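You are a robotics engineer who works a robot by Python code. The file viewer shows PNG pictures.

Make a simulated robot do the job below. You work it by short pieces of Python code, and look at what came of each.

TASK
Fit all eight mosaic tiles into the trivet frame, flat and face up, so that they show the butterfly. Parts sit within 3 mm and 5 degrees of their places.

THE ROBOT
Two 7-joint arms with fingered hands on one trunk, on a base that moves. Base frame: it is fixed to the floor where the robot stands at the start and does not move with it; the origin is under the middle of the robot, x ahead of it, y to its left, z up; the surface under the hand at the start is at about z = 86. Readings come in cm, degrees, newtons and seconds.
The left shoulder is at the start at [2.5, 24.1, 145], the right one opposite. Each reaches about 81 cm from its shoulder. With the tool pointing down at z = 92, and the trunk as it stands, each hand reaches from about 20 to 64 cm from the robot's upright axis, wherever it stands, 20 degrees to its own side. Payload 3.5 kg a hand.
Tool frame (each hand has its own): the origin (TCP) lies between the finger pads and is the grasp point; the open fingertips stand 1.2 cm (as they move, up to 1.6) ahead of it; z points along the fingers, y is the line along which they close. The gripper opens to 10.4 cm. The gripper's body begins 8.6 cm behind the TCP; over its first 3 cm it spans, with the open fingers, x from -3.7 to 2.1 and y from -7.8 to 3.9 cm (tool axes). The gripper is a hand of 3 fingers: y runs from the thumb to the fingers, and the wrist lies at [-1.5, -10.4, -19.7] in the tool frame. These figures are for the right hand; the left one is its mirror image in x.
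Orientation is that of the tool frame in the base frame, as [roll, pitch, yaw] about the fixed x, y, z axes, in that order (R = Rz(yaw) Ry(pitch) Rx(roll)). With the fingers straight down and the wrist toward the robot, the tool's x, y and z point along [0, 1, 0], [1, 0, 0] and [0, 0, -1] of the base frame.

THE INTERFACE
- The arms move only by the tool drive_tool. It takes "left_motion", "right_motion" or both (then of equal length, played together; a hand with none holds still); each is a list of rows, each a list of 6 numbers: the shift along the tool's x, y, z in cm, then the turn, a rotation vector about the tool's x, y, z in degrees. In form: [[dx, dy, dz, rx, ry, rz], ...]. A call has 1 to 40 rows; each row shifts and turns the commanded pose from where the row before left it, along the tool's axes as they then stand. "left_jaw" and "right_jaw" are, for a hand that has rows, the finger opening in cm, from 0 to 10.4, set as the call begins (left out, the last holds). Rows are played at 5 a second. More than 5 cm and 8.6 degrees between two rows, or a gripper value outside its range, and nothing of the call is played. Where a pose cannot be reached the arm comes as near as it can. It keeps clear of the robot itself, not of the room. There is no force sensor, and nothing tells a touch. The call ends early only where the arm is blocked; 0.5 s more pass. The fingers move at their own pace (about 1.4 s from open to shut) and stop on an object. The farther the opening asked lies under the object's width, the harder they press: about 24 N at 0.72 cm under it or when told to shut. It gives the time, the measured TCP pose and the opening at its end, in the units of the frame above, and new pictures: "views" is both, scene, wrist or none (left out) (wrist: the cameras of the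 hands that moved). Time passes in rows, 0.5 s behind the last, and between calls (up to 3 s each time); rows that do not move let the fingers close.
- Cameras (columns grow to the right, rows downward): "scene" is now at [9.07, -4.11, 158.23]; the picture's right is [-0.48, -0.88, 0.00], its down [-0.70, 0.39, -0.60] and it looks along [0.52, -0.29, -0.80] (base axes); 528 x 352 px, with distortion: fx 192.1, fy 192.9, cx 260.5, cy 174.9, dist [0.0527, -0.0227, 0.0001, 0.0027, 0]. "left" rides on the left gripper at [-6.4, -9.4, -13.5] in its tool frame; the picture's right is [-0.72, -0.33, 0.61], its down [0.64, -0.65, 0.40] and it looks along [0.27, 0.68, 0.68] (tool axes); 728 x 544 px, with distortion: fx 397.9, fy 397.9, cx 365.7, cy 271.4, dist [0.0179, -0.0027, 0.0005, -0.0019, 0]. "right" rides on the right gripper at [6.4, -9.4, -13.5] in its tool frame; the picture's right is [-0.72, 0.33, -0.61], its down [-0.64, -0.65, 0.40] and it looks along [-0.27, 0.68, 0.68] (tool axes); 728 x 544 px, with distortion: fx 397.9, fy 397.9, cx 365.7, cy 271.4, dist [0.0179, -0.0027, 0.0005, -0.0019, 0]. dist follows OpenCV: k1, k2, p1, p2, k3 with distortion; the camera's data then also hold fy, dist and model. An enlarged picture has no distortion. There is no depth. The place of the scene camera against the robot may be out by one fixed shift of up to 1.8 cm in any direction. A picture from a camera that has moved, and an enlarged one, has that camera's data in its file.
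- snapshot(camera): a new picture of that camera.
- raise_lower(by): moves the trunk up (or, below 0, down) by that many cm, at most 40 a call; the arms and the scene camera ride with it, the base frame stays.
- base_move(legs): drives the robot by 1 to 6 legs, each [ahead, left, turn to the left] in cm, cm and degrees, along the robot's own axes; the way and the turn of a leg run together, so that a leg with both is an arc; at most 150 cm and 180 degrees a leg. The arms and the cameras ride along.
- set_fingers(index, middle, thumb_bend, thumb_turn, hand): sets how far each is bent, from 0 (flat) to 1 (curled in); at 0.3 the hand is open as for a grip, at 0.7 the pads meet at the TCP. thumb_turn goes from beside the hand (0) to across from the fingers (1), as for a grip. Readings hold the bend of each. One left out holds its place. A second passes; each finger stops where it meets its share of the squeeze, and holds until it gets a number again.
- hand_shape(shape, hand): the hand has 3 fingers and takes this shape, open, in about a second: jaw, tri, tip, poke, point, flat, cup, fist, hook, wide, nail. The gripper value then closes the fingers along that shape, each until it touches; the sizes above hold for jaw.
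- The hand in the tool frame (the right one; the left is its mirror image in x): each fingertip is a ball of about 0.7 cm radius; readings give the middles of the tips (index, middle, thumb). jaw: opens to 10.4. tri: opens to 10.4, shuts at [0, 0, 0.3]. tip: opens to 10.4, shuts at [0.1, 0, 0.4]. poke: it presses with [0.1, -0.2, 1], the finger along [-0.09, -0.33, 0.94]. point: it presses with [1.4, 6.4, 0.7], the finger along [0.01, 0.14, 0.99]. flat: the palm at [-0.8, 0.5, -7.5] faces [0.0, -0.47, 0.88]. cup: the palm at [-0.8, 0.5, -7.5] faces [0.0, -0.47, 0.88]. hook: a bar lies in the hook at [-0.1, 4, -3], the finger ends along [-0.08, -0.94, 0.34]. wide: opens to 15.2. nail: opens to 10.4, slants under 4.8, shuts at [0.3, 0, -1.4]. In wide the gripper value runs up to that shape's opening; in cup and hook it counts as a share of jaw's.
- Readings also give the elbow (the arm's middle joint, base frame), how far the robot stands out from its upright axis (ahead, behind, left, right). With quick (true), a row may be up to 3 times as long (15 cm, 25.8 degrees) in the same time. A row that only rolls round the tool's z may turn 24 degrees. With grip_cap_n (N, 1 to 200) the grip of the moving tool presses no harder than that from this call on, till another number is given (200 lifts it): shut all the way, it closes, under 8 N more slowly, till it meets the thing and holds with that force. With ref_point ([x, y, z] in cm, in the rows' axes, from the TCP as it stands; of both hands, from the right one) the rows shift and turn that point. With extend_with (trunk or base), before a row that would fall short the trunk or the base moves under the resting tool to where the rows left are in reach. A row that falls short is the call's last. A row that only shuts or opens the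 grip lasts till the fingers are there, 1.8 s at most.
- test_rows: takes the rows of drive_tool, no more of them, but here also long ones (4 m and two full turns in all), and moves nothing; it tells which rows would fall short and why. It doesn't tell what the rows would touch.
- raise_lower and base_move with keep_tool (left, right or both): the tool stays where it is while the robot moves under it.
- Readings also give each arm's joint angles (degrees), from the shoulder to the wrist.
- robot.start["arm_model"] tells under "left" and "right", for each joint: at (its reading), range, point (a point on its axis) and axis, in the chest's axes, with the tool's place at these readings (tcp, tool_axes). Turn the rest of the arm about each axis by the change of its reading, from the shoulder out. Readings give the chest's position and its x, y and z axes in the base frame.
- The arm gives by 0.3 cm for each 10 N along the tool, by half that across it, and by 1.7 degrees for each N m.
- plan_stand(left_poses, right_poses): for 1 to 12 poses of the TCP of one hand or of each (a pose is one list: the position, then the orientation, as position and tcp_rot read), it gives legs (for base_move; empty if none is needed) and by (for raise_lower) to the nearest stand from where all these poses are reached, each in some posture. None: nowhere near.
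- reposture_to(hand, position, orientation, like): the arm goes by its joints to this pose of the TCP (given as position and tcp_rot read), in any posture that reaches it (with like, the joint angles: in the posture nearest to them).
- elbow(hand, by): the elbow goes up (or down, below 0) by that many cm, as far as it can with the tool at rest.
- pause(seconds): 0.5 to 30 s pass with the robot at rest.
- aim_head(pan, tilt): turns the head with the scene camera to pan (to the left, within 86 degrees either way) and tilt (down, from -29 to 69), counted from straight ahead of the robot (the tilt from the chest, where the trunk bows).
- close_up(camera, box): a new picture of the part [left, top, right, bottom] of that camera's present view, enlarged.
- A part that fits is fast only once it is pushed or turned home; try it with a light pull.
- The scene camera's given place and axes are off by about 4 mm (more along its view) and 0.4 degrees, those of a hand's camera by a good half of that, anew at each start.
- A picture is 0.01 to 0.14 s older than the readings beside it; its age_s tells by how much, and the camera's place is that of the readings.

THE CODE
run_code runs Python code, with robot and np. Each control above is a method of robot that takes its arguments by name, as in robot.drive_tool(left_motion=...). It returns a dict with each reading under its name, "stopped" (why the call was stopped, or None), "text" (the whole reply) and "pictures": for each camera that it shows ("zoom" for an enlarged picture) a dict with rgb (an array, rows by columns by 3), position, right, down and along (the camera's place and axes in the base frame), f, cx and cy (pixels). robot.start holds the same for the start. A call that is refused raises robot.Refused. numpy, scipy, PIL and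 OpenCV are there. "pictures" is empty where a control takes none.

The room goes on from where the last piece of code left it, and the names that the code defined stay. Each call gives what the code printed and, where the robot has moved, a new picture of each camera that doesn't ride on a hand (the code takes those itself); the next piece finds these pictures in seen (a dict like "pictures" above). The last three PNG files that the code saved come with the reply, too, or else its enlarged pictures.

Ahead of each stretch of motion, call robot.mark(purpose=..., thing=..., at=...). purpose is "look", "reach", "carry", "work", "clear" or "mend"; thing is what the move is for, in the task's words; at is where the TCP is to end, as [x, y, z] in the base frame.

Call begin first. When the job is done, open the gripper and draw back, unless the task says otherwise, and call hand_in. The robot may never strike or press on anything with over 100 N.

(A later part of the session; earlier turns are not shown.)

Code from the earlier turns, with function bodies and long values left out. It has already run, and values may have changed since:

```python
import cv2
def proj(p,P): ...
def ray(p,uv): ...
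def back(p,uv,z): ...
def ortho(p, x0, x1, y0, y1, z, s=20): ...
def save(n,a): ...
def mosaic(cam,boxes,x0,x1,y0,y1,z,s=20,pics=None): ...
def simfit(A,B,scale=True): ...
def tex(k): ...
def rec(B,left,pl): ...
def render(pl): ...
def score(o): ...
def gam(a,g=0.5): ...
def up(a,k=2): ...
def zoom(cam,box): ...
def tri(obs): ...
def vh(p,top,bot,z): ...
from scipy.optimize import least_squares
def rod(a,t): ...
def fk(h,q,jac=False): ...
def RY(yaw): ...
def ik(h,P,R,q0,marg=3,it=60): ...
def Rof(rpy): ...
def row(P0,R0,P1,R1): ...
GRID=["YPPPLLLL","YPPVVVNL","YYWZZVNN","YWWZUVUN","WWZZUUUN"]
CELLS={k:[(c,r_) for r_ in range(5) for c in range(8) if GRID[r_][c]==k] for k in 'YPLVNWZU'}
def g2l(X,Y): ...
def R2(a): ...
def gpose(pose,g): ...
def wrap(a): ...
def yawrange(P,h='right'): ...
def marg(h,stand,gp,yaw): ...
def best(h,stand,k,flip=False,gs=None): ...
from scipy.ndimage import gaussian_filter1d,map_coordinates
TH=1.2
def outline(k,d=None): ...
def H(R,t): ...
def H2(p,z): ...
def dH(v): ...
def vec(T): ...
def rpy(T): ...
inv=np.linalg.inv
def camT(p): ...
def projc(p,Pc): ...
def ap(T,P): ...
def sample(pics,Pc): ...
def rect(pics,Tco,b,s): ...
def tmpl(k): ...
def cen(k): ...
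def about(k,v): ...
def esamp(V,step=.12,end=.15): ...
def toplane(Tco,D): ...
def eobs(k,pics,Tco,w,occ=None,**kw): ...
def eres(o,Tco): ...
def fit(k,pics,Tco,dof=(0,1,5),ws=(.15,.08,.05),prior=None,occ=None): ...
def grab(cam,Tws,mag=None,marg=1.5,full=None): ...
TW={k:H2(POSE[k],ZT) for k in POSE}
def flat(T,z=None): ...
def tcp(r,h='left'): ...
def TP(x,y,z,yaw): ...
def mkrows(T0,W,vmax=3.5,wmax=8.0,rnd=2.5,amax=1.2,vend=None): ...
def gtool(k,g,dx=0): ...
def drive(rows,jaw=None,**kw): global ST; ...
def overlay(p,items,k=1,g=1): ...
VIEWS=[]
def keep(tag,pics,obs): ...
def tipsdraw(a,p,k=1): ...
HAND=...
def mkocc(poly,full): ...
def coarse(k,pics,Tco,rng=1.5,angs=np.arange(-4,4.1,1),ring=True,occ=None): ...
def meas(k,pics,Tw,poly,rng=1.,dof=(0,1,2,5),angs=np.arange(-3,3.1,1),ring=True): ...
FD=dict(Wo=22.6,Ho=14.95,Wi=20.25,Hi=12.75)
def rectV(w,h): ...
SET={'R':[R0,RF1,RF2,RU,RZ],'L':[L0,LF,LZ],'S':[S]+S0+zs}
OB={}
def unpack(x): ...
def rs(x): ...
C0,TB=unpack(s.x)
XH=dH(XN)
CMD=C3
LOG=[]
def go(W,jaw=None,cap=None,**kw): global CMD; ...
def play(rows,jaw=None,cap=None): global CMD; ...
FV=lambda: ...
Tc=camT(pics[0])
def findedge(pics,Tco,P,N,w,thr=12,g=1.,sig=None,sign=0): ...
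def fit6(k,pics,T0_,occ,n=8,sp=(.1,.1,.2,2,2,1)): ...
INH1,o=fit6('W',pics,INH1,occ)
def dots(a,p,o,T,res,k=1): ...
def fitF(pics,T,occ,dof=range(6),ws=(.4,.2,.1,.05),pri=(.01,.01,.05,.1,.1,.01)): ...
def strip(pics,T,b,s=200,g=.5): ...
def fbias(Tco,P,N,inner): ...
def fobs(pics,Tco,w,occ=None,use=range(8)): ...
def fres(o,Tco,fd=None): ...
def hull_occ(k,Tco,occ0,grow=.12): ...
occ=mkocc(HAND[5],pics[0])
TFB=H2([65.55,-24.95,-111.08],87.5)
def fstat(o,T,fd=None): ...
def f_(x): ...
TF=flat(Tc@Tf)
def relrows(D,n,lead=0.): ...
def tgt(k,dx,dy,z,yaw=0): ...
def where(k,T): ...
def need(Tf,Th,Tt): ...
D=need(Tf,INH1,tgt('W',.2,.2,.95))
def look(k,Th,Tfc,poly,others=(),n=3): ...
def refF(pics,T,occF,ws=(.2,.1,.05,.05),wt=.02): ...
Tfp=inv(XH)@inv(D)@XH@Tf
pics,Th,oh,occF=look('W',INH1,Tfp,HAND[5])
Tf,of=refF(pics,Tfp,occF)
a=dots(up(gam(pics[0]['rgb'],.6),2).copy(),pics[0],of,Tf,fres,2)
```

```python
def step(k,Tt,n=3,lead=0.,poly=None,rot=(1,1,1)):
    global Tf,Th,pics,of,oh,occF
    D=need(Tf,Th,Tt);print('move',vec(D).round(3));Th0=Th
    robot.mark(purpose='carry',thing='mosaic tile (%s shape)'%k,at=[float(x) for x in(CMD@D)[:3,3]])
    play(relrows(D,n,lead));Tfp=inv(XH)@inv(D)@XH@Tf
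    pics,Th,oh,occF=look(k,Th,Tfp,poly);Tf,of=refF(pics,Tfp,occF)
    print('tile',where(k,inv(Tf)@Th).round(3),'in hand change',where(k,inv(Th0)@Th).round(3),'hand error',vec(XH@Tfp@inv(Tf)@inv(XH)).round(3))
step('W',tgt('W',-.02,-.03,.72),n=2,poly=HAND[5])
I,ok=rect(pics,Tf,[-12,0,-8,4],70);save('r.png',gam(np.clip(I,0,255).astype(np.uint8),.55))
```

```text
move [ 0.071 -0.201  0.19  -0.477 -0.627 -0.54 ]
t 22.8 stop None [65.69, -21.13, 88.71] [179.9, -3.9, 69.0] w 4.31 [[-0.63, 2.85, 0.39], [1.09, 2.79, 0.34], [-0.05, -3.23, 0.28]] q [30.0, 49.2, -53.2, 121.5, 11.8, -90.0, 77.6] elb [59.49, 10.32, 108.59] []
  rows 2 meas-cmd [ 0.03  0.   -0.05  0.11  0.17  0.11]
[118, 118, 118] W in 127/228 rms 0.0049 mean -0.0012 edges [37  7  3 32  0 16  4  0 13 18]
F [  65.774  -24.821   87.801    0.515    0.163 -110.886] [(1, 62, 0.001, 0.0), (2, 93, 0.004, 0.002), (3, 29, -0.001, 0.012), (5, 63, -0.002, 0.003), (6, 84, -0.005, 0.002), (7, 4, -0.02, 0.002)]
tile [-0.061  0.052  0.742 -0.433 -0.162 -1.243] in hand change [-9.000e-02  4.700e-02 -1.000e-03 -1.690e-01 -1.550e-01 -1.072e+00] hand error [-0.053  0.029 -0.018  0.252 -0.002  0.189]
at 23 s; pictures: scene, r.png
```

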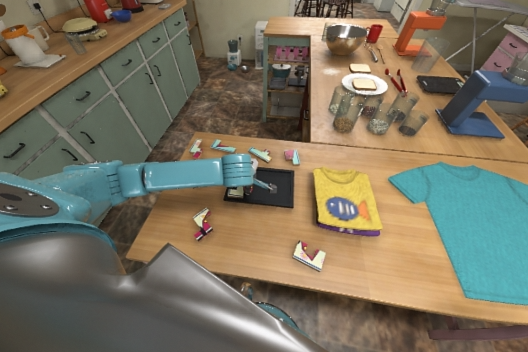

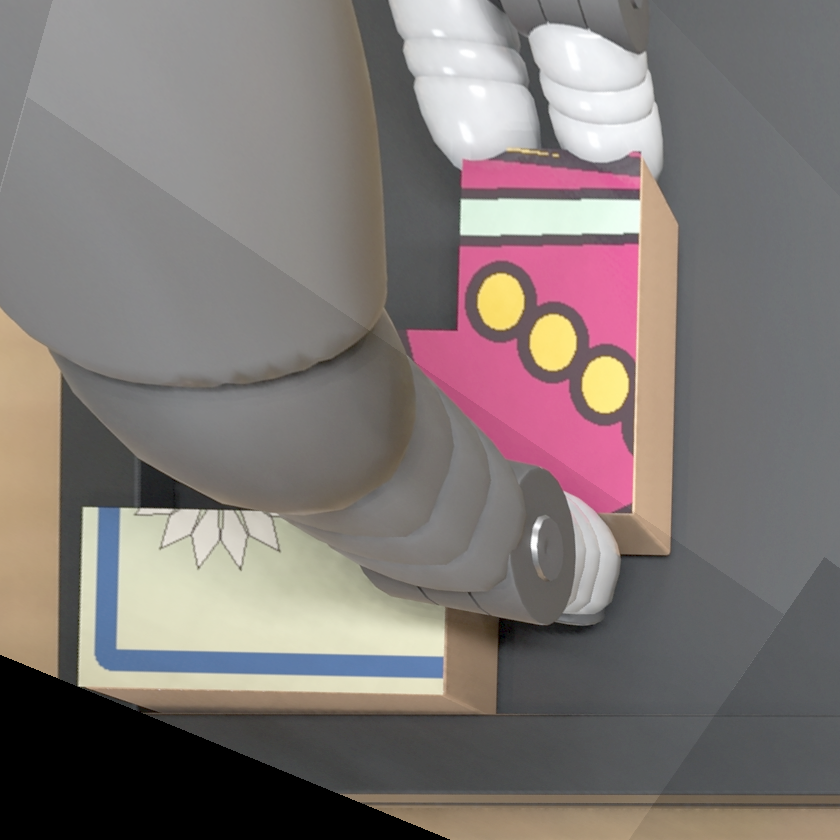

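```python
def profiles(pics,Tco,P,N,w,half=.2,g=.5):
    ds=.005;n=int((w+.06)/ds);ss=np.arange(-n,n+1)*ds;Tn=np.c_[-N[:,1],N[:,0]]
    Q=P[:,None,None]+ss[None,:,None,None]*N[:,None,None]+np.linspace(-half,half,15)[None,None,:,None]*Tn[:,None,None]
    C,ok=sample(pics,ap(Tco,Q));return ss,(255*(C/255)**g).mean((2,3)),ok.all((1,2))
fobs_old=fobs
def fobs(pics,Tco,w,occ=None):
    out=[]
    for inner,V in((False,rectV(FD['Wo'],FD['Ho'])),(True,rectV(FD['Wi'],FD['Hi']))):
        P,N,I=esamp(V,step=.15,end=.35);b,s=fbias(Tco,P,N,np.full(len(P),inner));P=P+b[:,None]*N
        for i in range(4):
            m=I==i;sm=s[m].mean();r_=np.arange(m.sum())
            if (inner and sm<-.03) or (not inner and sm>.08):
                w2=max(w,.08);ss,C,ok=profiles(pics,Tco,P[m],N[m],w2)
                if inner:
                    G=gaussian_filter1d(C,2.6,axis=1,order=2)*2.6**2*(abs(ss)<=w2);j=G.argmax(1);ok&=G[r_,j]>.9;off=ss[j]+.004
                else:
                    G=gaussian_filter1d(C,2.4,axis=1,order=1)*2.4*2.5;pk=(G>=np.roll(G,1,1))&(G>=np.roll(G,-1,1))&(G>7)&(abs(ss)<=w2);j=pk.argmax(1);ok&=pk.any(1);off=ss[j]
            elif inner and sm>.12: off,ok,_=findedge(pics,Tco,P[m],N[m],w,thr=3,g=.5,sign=1)
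            elif not inner and sm<-.03: off,ok,_=findedge(pics,Tco,P[m],N[m],w,thr=15,sign=1)
            else: continue
            if occ is not None:
                Tn=np.c_[-N[m][:,1],N[m][:,0]]
                for d in(-.12,.12): ok&=~occ(ap(Tco,P[m]+d*Tn))
            D=ap(Tco,P[m]+off[:,None]*N[m]);out.append(((D/D[:,2:])[ok],N[m][ok],I[m][ok]+4*inner,b[m][ok]))
    return dict(k='F',D=np.vstack([x[0] for x in out]),N=np.vstack([x[1] for x in out]),I=np.concatenate([x[2] for x in out]),b=np.concatenate([x[3] for x in out]))
def rob(e,fs): return e/(1+(e/fs)**2)**.25
def refF(pics,T,occF,ws=(.2,.12,.06,.05)):
    Tc=camT(pics[0])
    for w in ws:
        o=fobs(pics,T,w,occF)
        def r_(x):
            T1=T@dH(x);n=(Tc@T1)[:3,2]
            return np.r_[rob(fres(o,T1),max(w/8,.008)),np.degrees(n[:2])*(1 if w>.06 else .3),((Tc@T1)[2,3]-TF[2,3])*(.7 if w>.06 else .15),x*.003]
        T=T@dH(least_squares(r_,np.zeros(6)).x)
    print('F',rpy(Tc@T).round(3),fstat(o,T));return T,o
TF[2,3]=87.73
Tf,of=refF(pics,Tf,occF);print(where('W',inv(Tf)@Th).round(3))
def corners(k,T): return (ap(T,outline(k))-np.c_[outline(k),np.zeros(len(outline(k)))]).round(3)
print(np.c_[outline('W'),corners('W',inv(Tf)@Th)])
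```

```text
F [ 6.58400e+01 -2.48350e+01  8.77930e+01  1.36000e-01 -1.00000e-02
 -1.11068e+02] [(0, 82, 0.0, 0.024), (1, 62, -0.0, 0.001), (2, 92, 0.008, 0.005), (3, 28, -0.0, 0.003), (4, 77, -0.001, 0.002), (5, 62, -0.001, 0.004), (6, 83, -0.012, 0.003), (7, 3, -0.02, 0.001)]
[-0.038 -0.038  0.749 -0.059  0.02  -1.062]
[[-9.97e+00 -6.22e+00 -9.70e-02  4.10e-02  7.53e-01]
 [-5.03e+00 -6.22e+00 -9.70e-02 -5.10e-02  7.52e-01]
 [-5.03e+00 -3.72e+00 -5.10e-02 -5.10e-02  7.49e-01]
 [-2.53e+00 -3.72e+00 -5.10e-02 -9.80e-02  7.48e-01]
 [-2.53e+00  1.22e+00  4.00e-02 -9.90e-02  7.43e-01]
 [-4.97e+00  1.22e+00  4.10e-02 -5.30e-02  7.44e-01]
 [-4.97e+00 -1.28e+00 -6.00e-03 -5.30e-02  7.47e-01]
 [-7.47e+00 -1.28e+00 -5.00e-03 -7.00e-03  7.47e-01]
 [-7.47e+00 -3.78e+00 -5.20e-02 -6.00e-03  7.50e-01]
 [-9.97e+00 -3.78e+00 -5.10e-02  4.00e-02  7.51e-01]]
at 23 s; pictures: none, as the robot has not moved
```

```python
step('W',tgt('W',-.02,-.03,.73,.1),n=2,poly=HAND[5])
```

```text
move [ 0.017  0.054  0.017  0.021 -0.019 -1.164]
t 23.5 stop None [65.95, -21.19, 88.46] [179.9, -3.9, 69.9] w 4.28 [[-0.65, 2.65, 0.42], [1.09, 2.79, 0.34], [0.1, -3.14, 0.34]] q [30.0, 48.7, -53.0, 121.1, 11.6, -90.6, 78.2] elb [59.44, 10.25, 108.45] []
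  rows 2 meas-cmd [0.02 0.21 0.18 0.14 0.19 0.37]
[119, 119, 119] W in 128/228 rms 0.0047 mean -0.0009 edges [38  5  3 32  0 16  4  0 13 18]
F [ 6.58350e+01 -2.48600e+01  8.77040e+01  1.40000e-01  5.30000e-02
 -1.11089e+02] [(0, 80, 0.0, 0.024), (1, 59, -0.001, 0.001), (2, 93, 0.01, 0.007), (3, 29, -0.0, 0.006), (4, 75, -0.001, 0.003), (5, 60, 0.0, 0.004), (6, 84, -0.012, 0.005), (7, 3, -0.021, 0.0)]
tile [-0.06   0.032  0.661 -0.019 -0.115 -0.335] in hand change [-0.023  0.012 -0.005 -0.039 -0.155 -0.327] hand error [ 0.008  0.046  0.066 -0.028  0.039  0.106]
at 24 s; pictures: scene, 158_zoom.png, 159_zoom.png, 160_zoom.png
```

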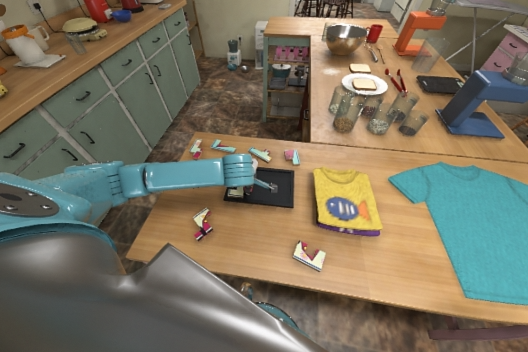

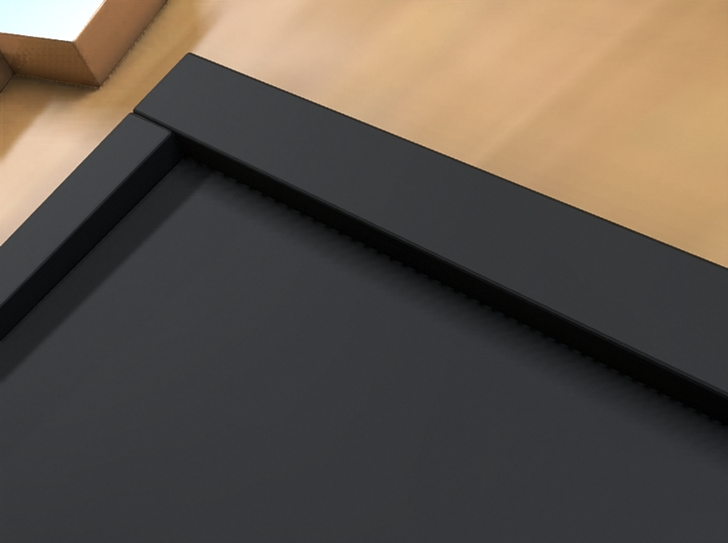

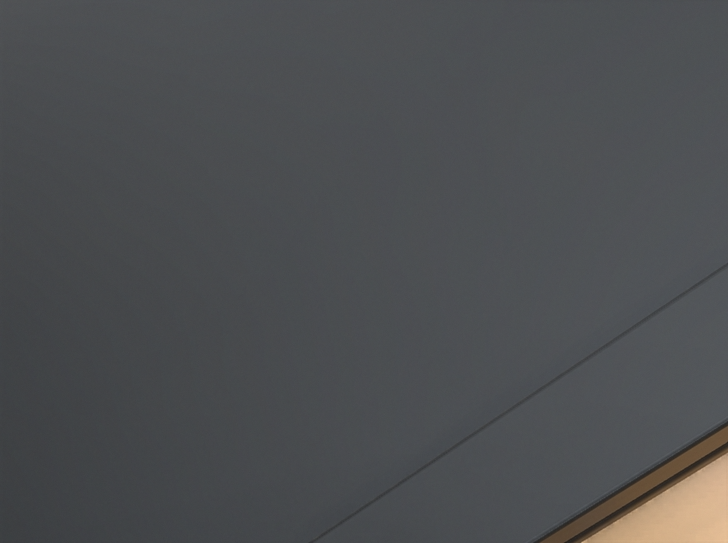

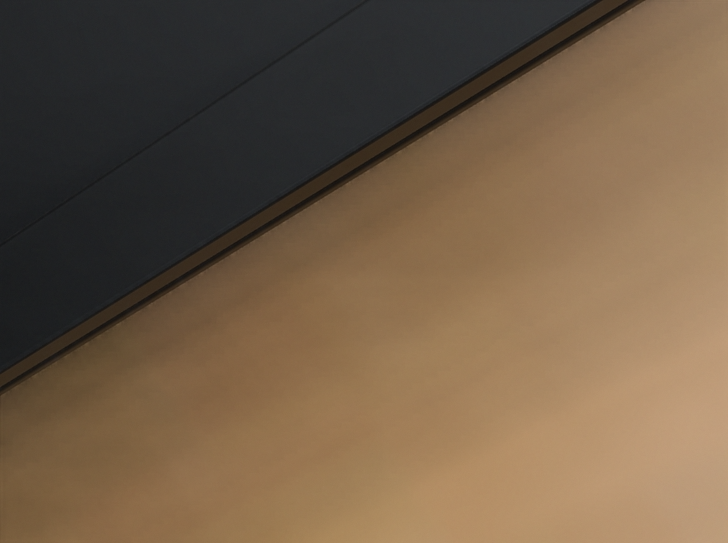

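```python
step('W',tgt('W',-.05,-.06,.6,.15),n=1,poly=HAND[5]);print(corners('W',inv(Tf)@Th)[[0,1,4]])
save('l.png',gam(pics[1]['rgb'],.7))
```

```text
move [ 0.002 -0.072  0.065  0.012  0.116 -0.486]
t 24.1 stop None [65.93, -21.2, 88.44] [179.8, -3.9, 70.7] w 4.35 [[-0.65, 2.65, 0.42], [1.09, 2.79, 0.34], [0.05, -3.19, 0.29]] q [29.9, 48.4, -53.0, 121.0, 11.2, -91.1, 78.7] elb [58.99, 10.23, 108.29] []
  rows 1 meas-cmd [0.   0.27 0.14 0.08 0.08 0.06]
[119, 119, 119] W in 128/228 rms 0.0049 mean -0.0013 edges [38  7  3 32  0 16  4  0 13 18]
F [ 6.58710e+01 -2.49640e+01  8.76930e+01  9.10000e-02  8.00000e-03
 -1.11118e+02] [(0, 80, 0.0, 0.024), (1, 58, -0.0, 0.001), (2, 93, 0.007, 0.004), (3, 28, 0.0, 0.0), (4, 74, -0.0, 0.002), (5, 59, -0.001, 0.004), (6, 85, -0.013, 0.003), (7, 4, -0.02, 0.001)]
tile [ 0.001 -0.02   0.656  0.269  0.402  0.596] in hand change [ 0.031 -0.015  0.024  0.267  0.633  0.231] hand error [-0.011  0.064 -0.042  0.017 -0.23  -0.215]
[[ 0.034 -0.064  0.67 ]
 [ 0.034 -0.012  0.636]
 [-0.043  0.013  0.653]]
at 24 s; pictures: scene, l.png
```

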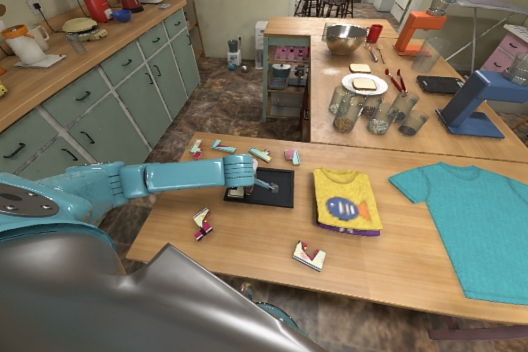

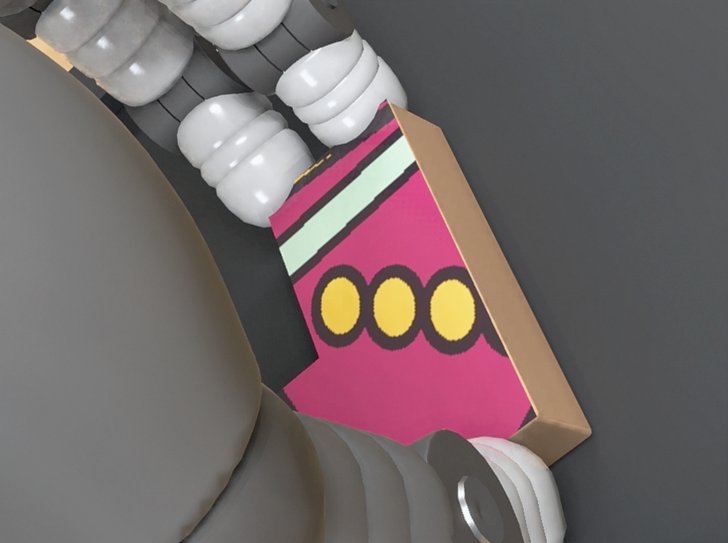

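```python
def uprows(h,n=3):
    d=CMD[:3,:3].T@np.array([0,0,h]);f=np.diff(np.r_[0,(np.arange(1,n+1)/n)**1.6]);return [[float(x) for x in d*k_]+[0,0,0] for k_ in f]
PL={}   # placed tiles, in the frame
PL['W']=flat(inv(Tf)@Th,.65);TF=flat(camT(pics[0])@Tf,87.72)
robot.mark(purpose='clear',thing='mosaic tile (W shape)',at=[float(x) for x in CMD[:3,3]+[0,0,3]])
play([[0]*6]+uprows(3.0),jaw=5.8)
HAND[6]=[(0,215),(230,168),(268,185),(330,215),(375,268),(385,296),(350,328),(335,330),(350,378),(398,398),(432,402),(445,440),(428,465),(380,482),(300,462),(187,392),(156,445),(33,544),(0,544)]
def survey(poly,ks=None,held=None,Tf0=None,ws=(.25,.12,.06,.05),pics=None):
    "frame and placed tiles in the hand camera"
    ks=list(PL) if ks is None else ks
    if pics is None:
        full=robot.snapshot(camera='left')['pictures']['left'];Tc=camT(full);Tf0=inv(Tc)@TF if Tf0 is None else Tf0
        pics=grab('left',[(Tc@Tf0,FV())],marg=1.2,full=full,mag=2.6)
    occ=mkocc(poly,pics[0])
    if held is not None: occ=hull_occ(held[0],held[1],occ,.08)
    oc=occ
    for k in PL: oc=hull_occ(k,Tf0@PL[k],oc,.1)
    T,o=refF(pics,Tf0,oc,ws=ws);res={}
    for k in ks:
        Tk,ok_=fit(k,pics,T@PL[k],dof=(0,1,2,5),ws=(.12,.06,.04),occ=occ,prior=np.array([.01,.01,.1,.003]));res[k]=(inv(T)@Tk,ok_)
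        print(ok_['stat'],np.bincount(ok_['I']),where(k,inv(T)@Tk).round(3))
    return pics,T,o,res
pics,Tf,of,res=survey(HAND[6])
a=dots(up(gam(pics[0]['rgb'],.6),2).copy(),pics[0],of,Tf,fres,2);save('l.png',dots(a,pics[0],res['W'][1],Tf@res['W'][0],eres,2))
```

```text
t 26.1 stop None [65.98, -21.29, 91.59] [179.8, -3.9, 70.8] w 5.69 [[-0.6, 3.61, 0.41], [1.07, 3.6, 0.4], [0.0, -3.72, 0.34]] q [33.3, 49.7, -52.0, 125.0, 15.3, -95.6, 78.2] elb [60.12, 9.74, 109.46] []
  rows 4 meas-cmd [-0.05  0.35 -0.02  0.09  0.08 -0.04]
F [ 6.5895e+01 -2.5062e+01  8.7826e+01  1.3200e-01 -3.5000e-02 -1.1110e+02] [(0, 81, 0.001, 0.002), (1, 56, 0.0, 0.001), (2, 98, 0.007, 0.003), (3, 20, -0.001, 0.001), (4, 73, -0.0, 0.002), (5, 57, -0.001, 0.002), (6, 89, -0.008, 0.005)]
W in 148/228 rms 0.0083 mean -0.0011 [39  9 11 39 11 18  5  0  3 18] [-0.021 -0.029  0.563 -0.     0.     0.209]
at 26 s; pictures: scene, l.png
```

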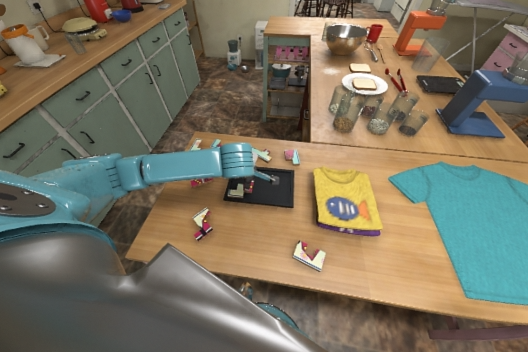

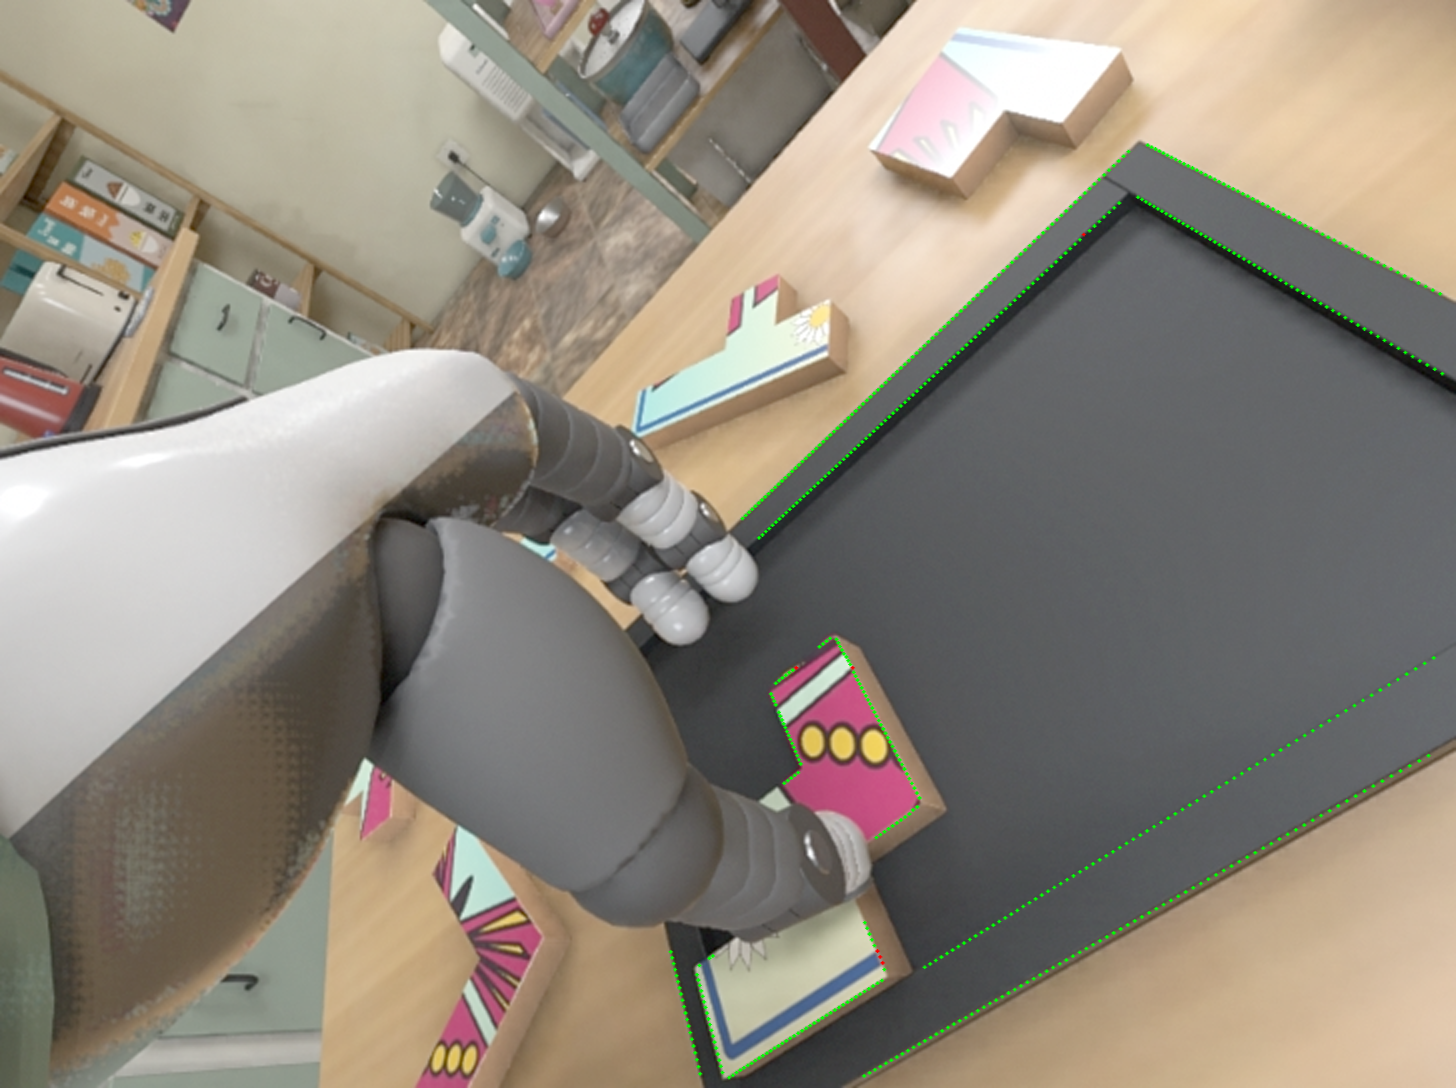

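```python
ZP=.58;PL['W']=flat(res['W'][0],ZP);TF=flat(camT(pics[0])@Tf,87.75);ZT=87.2
keep('Wdone',pics,[of,res['W'][1]])
GY=(.5,1.35,0,1);g=rpy(TW['Y']@gtool('Y',GY,-.1));print(g)
c=rpy(CMD);Wp=[[g[0],g[1],92,g[5]],[g[0],g[1],89.0,g[5]]]
gp=rpy(TF@gtool('Y',GY,-.1));print(gp)
t=robot.test_rows(left_motion=mkrows(CMD,Wp+[[g[0],g[1],87.4,g[5]],[g[0],g[1],92,g[5]],[gp[0],gp[1],92,gp[5]],[gp[0],gp[1],88.5,gp[5]]],amax=3));print(t['text'])
if 'every row' in t['text']:
    robot.mark(purpose='reach',thing='mosaic tile (Y shape)',at=[g[0],g[1],87.45])
    go(Wp,jaw=4.6,rnd=3,vend=.7)
    p=robot.snapshot(camera='left')['pictures']['left'];save('l.png',tipsdraw(overlay(p,[(inv(camT(p))@TW['Y'],outline('Y'),(0,255,0))],g=.7),p))
```

```text
[ 81.38473729 -27.20773769  87.17       180.           0.
  37.84124577]
[ 71.63357811 -17.89765993  87.75       180.           0.
 -21.10026332]
every row is in reach
left fingertips at the last pose, as now bent (base frame): [[70.0, -21.1, 88.1], [71.6, -21.7, 88.1], [73.2, -14.5, 88.2]]
t 28.4 stop None [81.5, -27.33, 88.96] [179.9, -0.2, 37.8] w 4.58 [[-0.62, 2.99, 0.42], [1.18, 2.96, 0.39], [-0.02, -3.06, 0.32]] q [48.4, 47.8, -52.6, 79.8, 49.5, -49.4, 19.8] elb [62.86, 6.15, 112.45] []
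  rows 9 meas-cmd [ 0.02  0.17  0.04 -0.1   0.2   0.04]
at 28 s; pictures: scene, l.png
```

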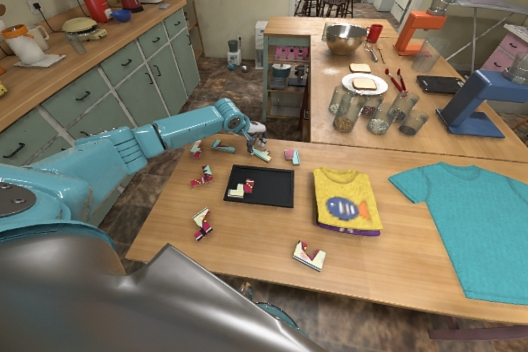

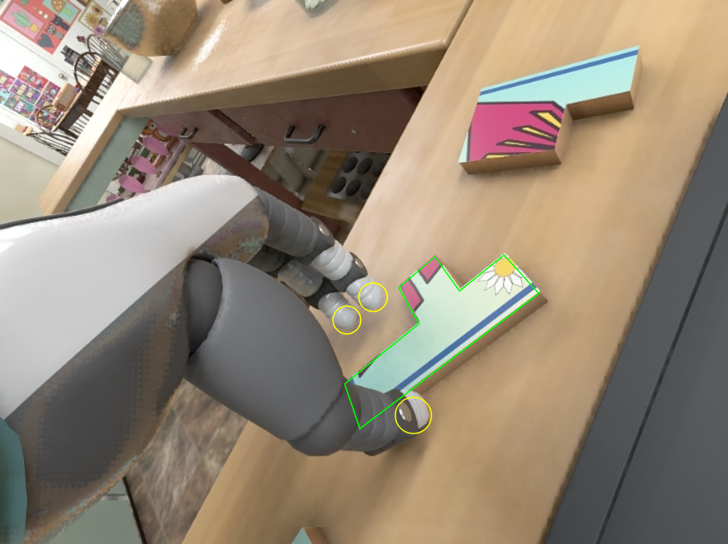

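```python
HAND[3]=[(0,215),(230,170),(268,187),(335,222),(372,272),(398,305),(396,330),(355,352),(338,345),(350,370),(385,378),(412,378),(426,400),(418,425),(380,450),(330,458),(298,447),(187,386),(154,443),(30,544),(0,544)]
def descend(k,G,dx,poly,ztop=.2,n=4):
    global pics,Th
    pics=grab('left',[(TW[k],outline(k))],marg=1.2);T,o=meas(k,pics,TW[k],poly);keep(k+'hover',pics,[o]);Tc=camT(pics[0])
    print('moved',where(k,inv(TW[k])@T).round(2));TW[k]=T
    D=XH@inv(Tc)@T@gtool(k,G,dx)@dH([0,0,-ztop,0,0,0]);print('move',vec(D).round(2));Th=inv(XH)@inv(D)@XH@inv(Tc)@T
    return D
D=descend('Y',GY,-.1,HAND[5])
assert np.abs(vec(D)[:2]).max()<.6
play(relrows(D,4,.4))
pics=grab('left',[(TW['Y'],outline('Y'))],marg=1.2);T,o=meas('Y',pics,TW['Y'],HAND[5],rng=.5);Th=inv(camT(pics[0]))@T
e=vec(XH@Th@gtool('Y',GY,-.1));print('grip point in tool',e.round(2))
if abs(e[0])<.2 and abs(e[1])<.4 and .08<e[2]<.32:
    play([[0]*6],jaw=0,cap=16)
    pics=grab('left',[(TW['Y'],outline('Y'))],marg=1.2);Th,oh=fit6('Y',pics,Th,mkocc(HAND[3],pics[0]),n=3);print('grip point in tool',vec(XH@Th@gtool('Y',GY,-.1)).round(2))
save('l.png',tipsdraw(overlay(pics[0],[(Th,outline('Y'),(0,255,0))],g=.7),pics[0]))
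z2=zoom('left',[310,265,470,385]);save('z2.png',tipsdraw(gam(z2['rgb'],.7),z2))
```

```text
0.91 Y in 181/232 rms 0.0042 mean -0.0013 [ 80.223 -28.77   87.22 ] [  0.     0.   -52.28]
moved [ 0.02 -0.1   0.05  0.    0.   -0.12]
move [-0.15 -0.27  1.47  0.06 -0.23  0.03]
t 29.6 stop None [81.39, -27.19, 87.48] [179.9, -0.2, 37.8] w 4.58 [[-0.62, 2.99, 0.42], [1.18, 2.96, 0.39], [-0.02, -3.06, 0.32]] q [47.0, 47.2, -52.8, 78.7, 48.6, -47.6, 19.8] elb [63.1, 6.45, 112.16] []
  rows 4 meas-cmd [ 0.16  0.26  0.05 -0.16  0.43  0.01]
0.89 Y in 178/232 rms 0.0046 mean -0.0015 [ 80.18  -28.726  87.14 ] [  0.     0.   -52.21]
grip point in tool [-0.1   0.03  0.26  0.02 -0.27  0.08]
t 31.1 stop None [81.4, -27.2, 87.48] [179.9, -0.2, 37.8] w 2.18 [[-0.55, 1.51, 0.42], [1.1, 1.49, 0.37], [0.0, -2.22, 0.31]] q [47.0, 47.2, -52.8, 78.7, 48.6, -47.6, 19.8] elb [63.1, 6.45, 112.16] []
  rows 1 meas-cmd [ 0.16  0.27  0.05 -0.16  0.43  0.01]
[135, 135, 135] Y in 143/232 rms 0.0046 mean -0.0010 edges [16 19 19 15 17  4  0 54]
grip point in tool [-0.1  -0.16  0.24 -0.26  0.08 -0.44]
at 31 s; pictures: scene, l.png, z2.png
```

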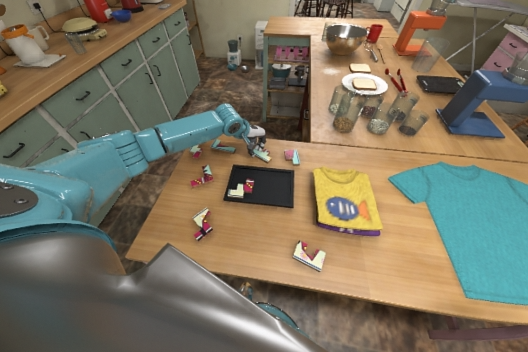

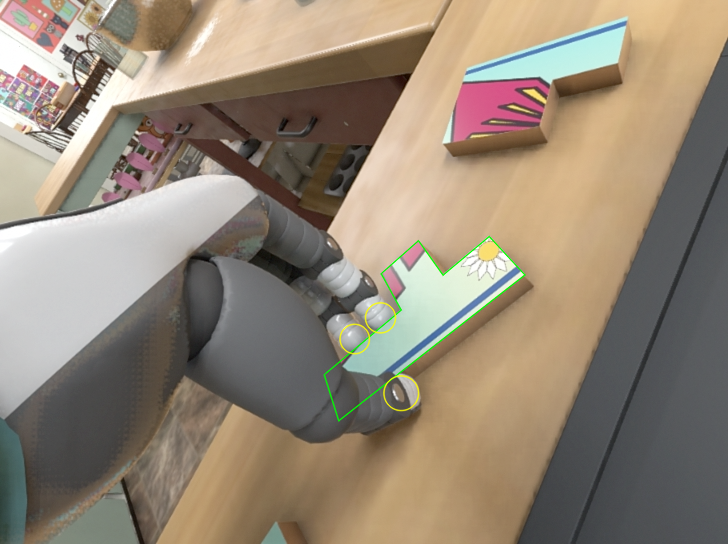

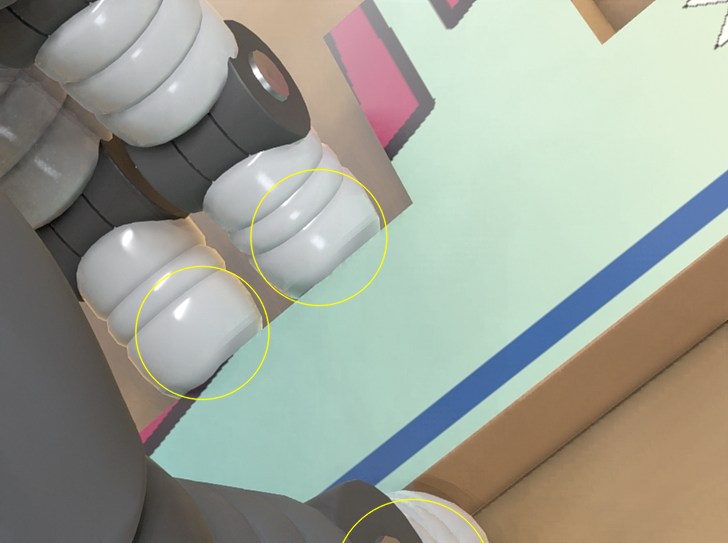

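```python
def carry(k,zb=.9,off=(0,0),zc=92,yawadd=0,via=None):
    global Tf,Th,pics,of,oh,occF
    Gp=TF@tgt(k,off[0],off[1],ZP+TH+zb)@inv(XH@Th);gp=rpy(Gp);c=rpy(CMD)
    bias=np.mean([(m[:3,3]-c_[:3,3]) for c_,m in LOG[-3:]],0);gp[:3]-=bias*[.7,.7,.7];yaw=c[5]+wrap(gp[5]-c[5])+yawadd;print('to',gp.round(2),yaw)
    robot.mark(purpose='carry',thing='mosaic tile (%s shape)'%k,at=[float(gp[0]),float(gp[1]),float(gp[2]-zb-TH)])
    Wp=[[c[0],c[1],zc,c[5]]]+(via or [])+[[gp[0],gp[1],max(zc,gp[2]+1.2),yaw],[gp[0],gp[1],gp[2],yaw]]
    kw=dict(rnd=[2.5]+[6]*len(via or [])+[1.5],amax=1.0,vend=.7)
    t=robot.test_rows(left_motion=mkrows(CMD,Wp,**kw));assert 'every row' in t['text'],t['text']
    go(Wp,**kw)
def look2(k,poly,Tf0=None,n=4,ks=None):
    global Tf,Th,pics,of,oh,res
    full=robot.snapshot(camera='left')['pictures']['left'];Tc=camT(full);Tf0=inv(Tc)@TF if Tf0 is None else Tf0
    pics=grab('left',[(Tc@Th,outline(k)),(Tc@Tf0,FV())],marg=.8,full=full,mag=2.6);occ=mkocc(poly,full);Th0=Th
    Th,oh=fit6(k,pics,Th,occ,n=n)
    pics,Tf,of,res=survey(poly,ks,held=(k,Th),Tf0=Tf0,pics=pics)
    print('TILE',where(k,inv(Tf)@Th).round(3),'in hand change',where(k,inv(Th0)@Th).round(3),'hand error',vec(XH@Tf0@inv(Tf)@inv(XH)).round(3))
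    a=dots(up(gam(pics[0]['rgb'],.6),2).copy(),pics[0],of,Tf,fres,2);a=dots(a,pics[0],oh,Th,eres,2)
    for kk,(T,o) in res.items(): a=dots(a,pics[0],o,Tf@T,eres,2)
    save('l.png',a[100:,400:])
carry('Y',off=(0,.05));look2('Y',HAND[3])
```

```text
to [ 7.1560e+01 -1.8020e+01  9.0700e+01 -1.7974e+02  8.0000e-02 -2.1540e+01] -21.54292426937124
t 33.9 stop None [71.7, -18.08, 90.69] [-179.9, 0.2, -21.6] w 1.7 [[-0.5, 1.46, 0.44], [1.03, 1.44, 0.41], [0.01, -2.01, 0.21]] q [40.0, 64.0, -48.2, 90.5, 100.4, -58.6, -59.4] elb [62.36, 14.31, 115.66] []
  rows 12 meas-cmd [ 0.16  0.    0.01  0.1  -0.2   0.06]
[126, 126, 126, 126] Y in 131/232 rms 0.0041 mean -0.0004 edges [18 19 19 15 11  2  0 51]
F [ 6.56250e+01 -2.51820e+01  8.77730e+01  7.00000e-02  2.00000e-03
 -1.11108e+02] [(0, 145, -0.003, 0.002), (1, 88, -0.002, 0.002), (3, 85, 0.0, 0.002), (4, 94, 0.024, 0.005), (5, 77, 0.012, 0.018), (7, 43, -0.041, 0.016)]
W in 156/228 rms 0.0051 mean -0.0023 [39 19 18 28  4  3  9  1 19 18] [ 0.06  -0.062  0.559 -0.     0.     0.168]
TILE [-0.024  0.204  2.482  5.262  1.146  1.274] in hand change [ 0.068  0.039 -0.213  5.442  1.308  1.38 ] hand error [ 0.209 -0.212  0.026 -0.003 -0.07  -0.008]
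at 34 s; pictures: scene, l.png
```

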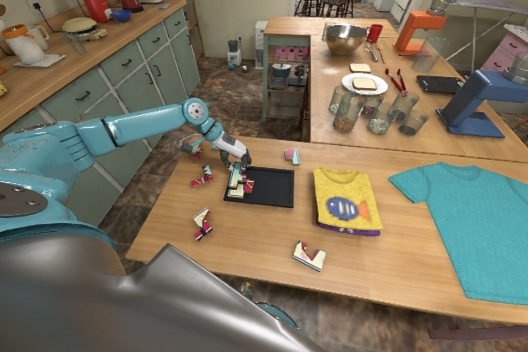

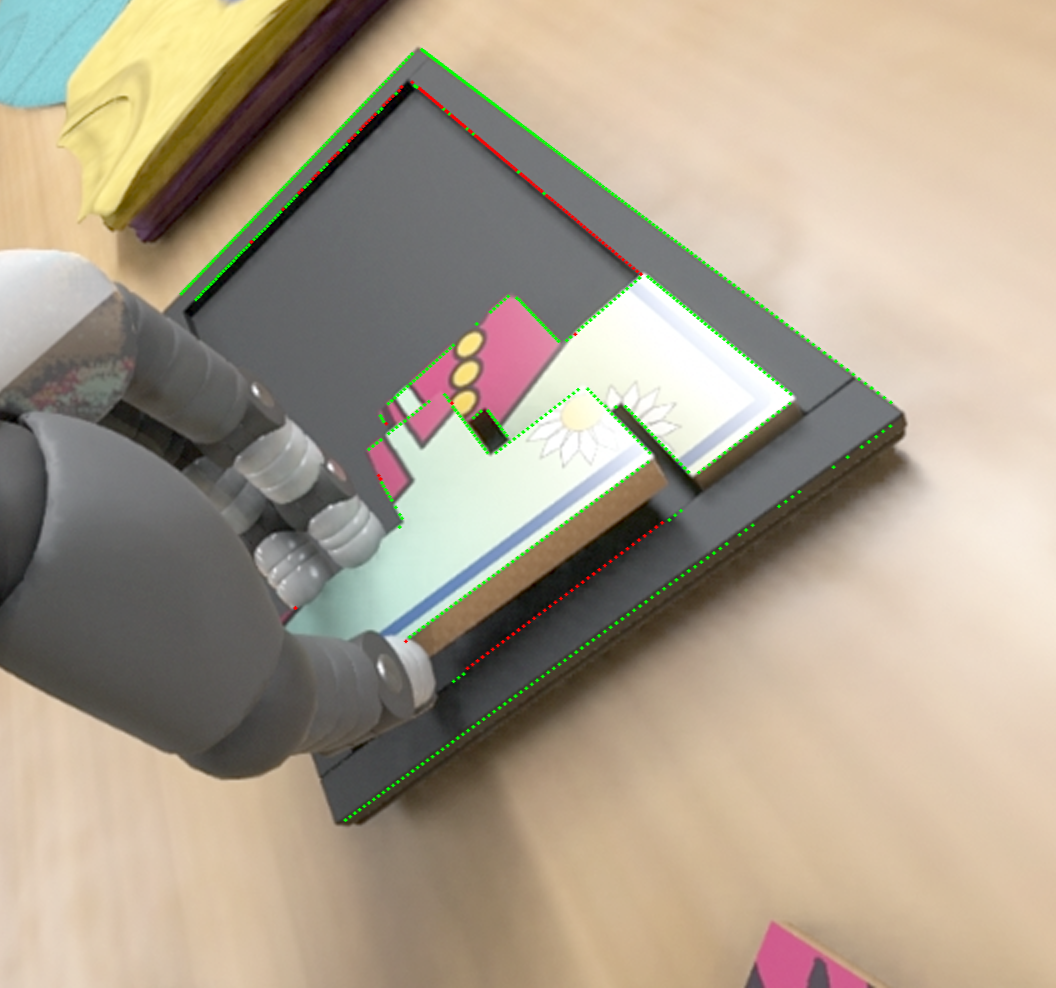

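```python
def joint(pics,T,occ,ws=(.2,.1,.05,.04),free=False,skip=(),sig=.02,verbose=True):
    "camera against frame and placed tiles; tiles may shift against a prior"
    Tc=camT(pics[0]);ks=list(PL);P={k:PL[k].copy() for k in ks}
    for w in ws:
        oc=occ
        for k in ks: oc=hull_occ(k,T@P[k],oc,.1)
        o=fobs(pics,T,w,oc);inner=o['I']>=4;_,s=fbias(T,toplane(T,o['D']),o['N'],inner)
        wt=np.where(inner,np.where(s>0,.5,.7),np.where(s>0,.15,1.));wt[np.isin(o['I'],skip)]=0
        ot={k:eobs(k,pics,T@P[k],min(w,.12),occ) for k in ks};ot={k:v for k,v in ot.items() if len(v['D'])>8};kk=list(ot)
        def un(x): return T@dH(x[:6]),{k:PL[k]@about(k,[x[6+3*i],x[7+3*i],0,0,0,x[8+3*i]]) for i,k in enumerate(kk)}
        def r_(x):
            T1,P1=un(x);n=(Tc@T1)[:3,2];fs=max(w/8,.008)
            return np.concatenate([rob(fres(o,T1),fs)*wt,np.degrees(n[:2])*(1 if w>.06 else .2),[((Tc@T1)[2,3]-TF[2,3])*(.7 if w>.06 else .1)],x[:6]*.003,x[6:]*np.tile([1,1,.06],len(kk))*(.06/sig if (not free or w>.1) else .05)]+[rob(eres(ot[k],T1@P1[k]),fs) for k in kk])
        T,P1=un(least_squares(r_,np.zeros(6+3*len(kk))).x);P.update(P1)
    if verbose:
        print('F',rpy(Tc@T).round(3),fstat(o,T))
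        for k in kk:
            e=eres(ot[k],T@P[k]);print('  ',k,(abs(e)<.02).sum(),len(e),'rms %.4f'%np.sqrt((e[abs(e)<.02]**2).mean()),where(k,P[k])[[0,1,5]].round(3))
    return T,o,{k:(P[k],ot[k]) for k in kk}
occ=hull_occ('Y',Th,mkocc(HAND[3],pics[0]),.08)
Tf,of,res=joint(pics,Tf,occ);print('TILE',where('Y',inv(Tf)@Th).round(3))
Tf2,of2,res2=joint(pics,Tf,occ,free=True,skip=(3,));print('TILE',where('Y',inv(Tf2)@Th).round(3))
a=strip(pics,Tf,[-12,-9,-7.8,-2.8],s=150);b=strip(pics,Tf,[-12,-9,0,5],s=150);c=strip(pics,Tf,[-5,-2,-8,-3],s=150)
for im_,x0,y1 in((a,-12,-2.8),(b,-12,5),(c,-5,-3)):
    for xx in(-11.18,-10.05): cv2.line(im_,(int((xx-x0)*150),0),(int((xx-x0)*150),60),(0,255,0))
    for yy in(-6.3,-7.43): cv2.line(im_,(0,int((y1-yy)*150)),(60,int((y1-yy)*150)),(0,255,0))
save('r.png',np.hstack([a,b,c]))
```

```text
F [ 6.55890e+01 -2.52470e+01  8.77320e+01  9.30000e-02  1.30000e-02
 -1.11084e+02] [(0, 145, -0.002, 0.002), (1, 88, -0.001, 0.001), (3, 75, 0.06, 0.002), (4, 93, 0.023, 0.004), (5, 75, 0.009, 0.018), (7, 46, 0.014, 0.016)]
   W 152 156 rms 0.0075 [-0.007 -0.048  0.223]
TILE [-0.098  0.218  2.52   5.239  1.136  1.25 ]
F [ 6.56000e+01 -2.52310e+01  8.77440e+01  8.40000e-02  1.90000e-02
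 -1.11103e+02] [(0, 145, -0.001, 0.001), (1, 88, -0.001, 0.001), (3, 80, 0.049, 0.002), (4, 93, 0.025, 0.004), (5, 75, 0.01, 0.018), (7, 46, -0.002, 0.016)]
   W 156 158 rms 0.0052 [ 0.01  -0.057  0.156]
TILE [-0.079  0.21   2.508  5.247  1.13   1.269]
at 34 s; pictures: r.png
```

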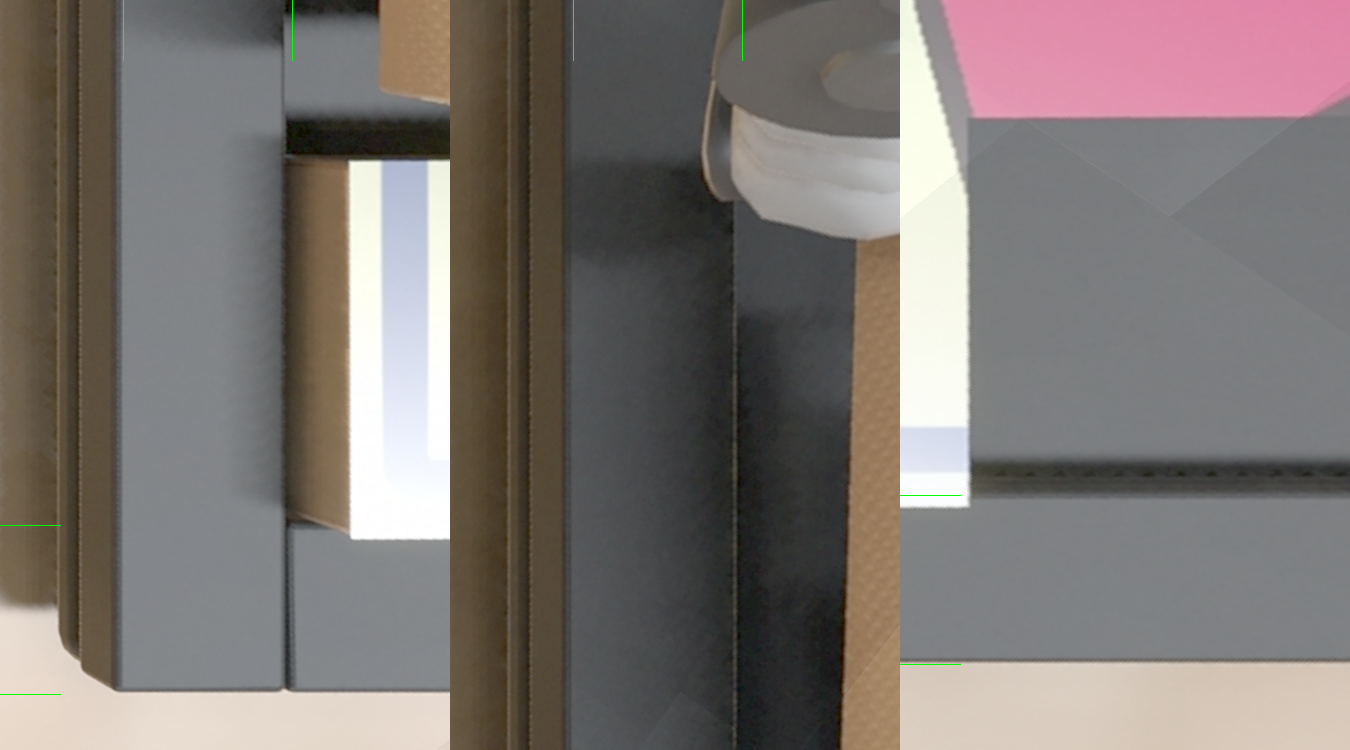

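```python
def look2(k,poly,Tf0=None,n=3,free=False,ws=(.2,.1,.05,.04)):
    global Tf,Th,pics,of,oh,res
    full=robot.snapshot(camera='left')['pictures']['left'];Tc=camT(full);Tf0=inv(Tc)@TF if Tf0 is None else Tf0
    pics=grab('left',[(Tc@Th,outline(k)),(Tc@Tf0,FV())],marg=.8,full=full,mag=2.6);occ=mkocc(poly,full);Th0=Th
    Th,oh=fit6(k,pics,Th,occ,n=n,sp=(.05,.05,.1,1,1,.5));occ=hull_occ(k,Th,occ,.08)
    Tf,of,res=joint(pics,Tf0,occ,free=free,ws=ws)
    print('TILE',where(k,inv(Tf)@Th).round(3),'in hand change',where(k,inv(Th0)@Th).round(3),'hand error',vec(XH@Tf0@inv(Tf)@inv(XH)).round(3));gaps(k,inv(Tf)@Th)
    a=dots(up(gam(pics[0]['rgb'],.6),2).copy(),pics[0],of,Tf,fres,2);a=dots(a,pics[0],oh,Th,eres,2)
    for kk,(T,o) in res.items(): a=dots(a,pics[0],o,Tf@T,eres,2)
    save('l.png',a[100:,400:])
def gaps(k,T,P=None):
    "least gap to each neighbour and side, at the tile's underside"
    P=P or {kk:(res[kk][0] if kk in res else PL[kk]) for kk in PL};out={}
    for c,r_ in CELLS[k]:
        for (dc,dr),nm in(((1,0),'R'),((-1,0),'L'),((0,-1),'U'),((0,1),'D')):
            c2,r2=c+dc,r_+dr;nb=GRID[r2][c2] if 0<=c2<8 and 0<=r2<5 else 'rim'
            if nb==k or(nb!='rim' and nb not in P):continue
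            n=np.array([dc,-dr]);m=g2l(c+.5,r_+.5)+n*1.25
            for sg in(-1,1):
                p=m+sg*1.22*np.array([-n[1],n[0]]);d=(ap(T,np.r_[p,-TH])[:2]-p)@n
                gp=.08-d if nb=='rim' else .06-d+(ap(P[nb],p)[:2]-p)@n
                out[nm+':'+nb]=min(out.get(nm+':'+nb,9),round(float(gp),3))
    z=ap(T,np.c_[outline(k),np.full(len(outline(k)),-TH)])[:,2];print('  gaps',out,'underside z %.2f..%.2f'%(z.min(),z.max()));return out
def step(k,Tt,poly,n=3,lead=0.,free=False):
    D=need(Tf,Th,Tt);print('move',vec(D).round(3))
    robot.mark(purpose='carry',thing='mosaic tile (%s shape)'%k,at=[float(x) for x in(CMD@D)[:3,3]])
    play(relrows(D,n,lead));look2(k,poly,inv(XH)@inv(D)@XH@Tf,free=free)
PL['W']=tgt('W',-.015,-.04,.57,.2);ZP=.57
step('Y',tgt('Y',-.1,.1,1.55),HAND[3],n=5,lead=.45)
```

```text
move [-0.072  0.032  1.148 -1.238 -5.212  1.21 ]
t 35.2 stop None [71.68, -18.02, 89.48] [178.7, 5.4, -22.7] w 1.7 [[-0.5, 1.46, 0.44], [1.03, 1.44, 0.41], [0.01, -2.01, 0.21]] q [41.1, 60.0, -48.1, 82.5, 104.3, -64.1, -64.0] elb [62.78, 12.54, 114.61] []
  rows 5 meas-cmd [ 0.19 -0.08  0.05 -0.01 -0.2  -0.12]
[128, 128, 127] Y in 133/232 rms 0.0037 mean -0.0008 edges [18 19 19 17 12  3  0 51]
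F [ 6.56840e+01 -2.51970e+01  8.78310e+01 -1.00000e-03 -3.00000e-03
 -1.11081e+02] [(0, 145, -0.001, 0.002), (1, 48, -0.002, 0.005), (3, 3, 0.082, 0.0), (4, 93, -0.005, 0.017), (5, 55, 0.019, 0.018)]
   W 161 164 rms 0.0060 [-0.013 -0.055  0.209]
TILE [-0.182  0.149  1.433  0.118 -0.115  0.194] in hand change [ 0.007  0.001 -0.015  0.123 -0.047  0.056] hand error [ 0.054 -0.097  0.096 -0.08  -0.001 -0.131]
  gaps {'L:rim': -0.117, 'U:rim': -0.074, 'R:W': 0.212, 'D:W': 0.274} underside z 0.22..0.24
at 35 s; pictures: scene, l.png
```

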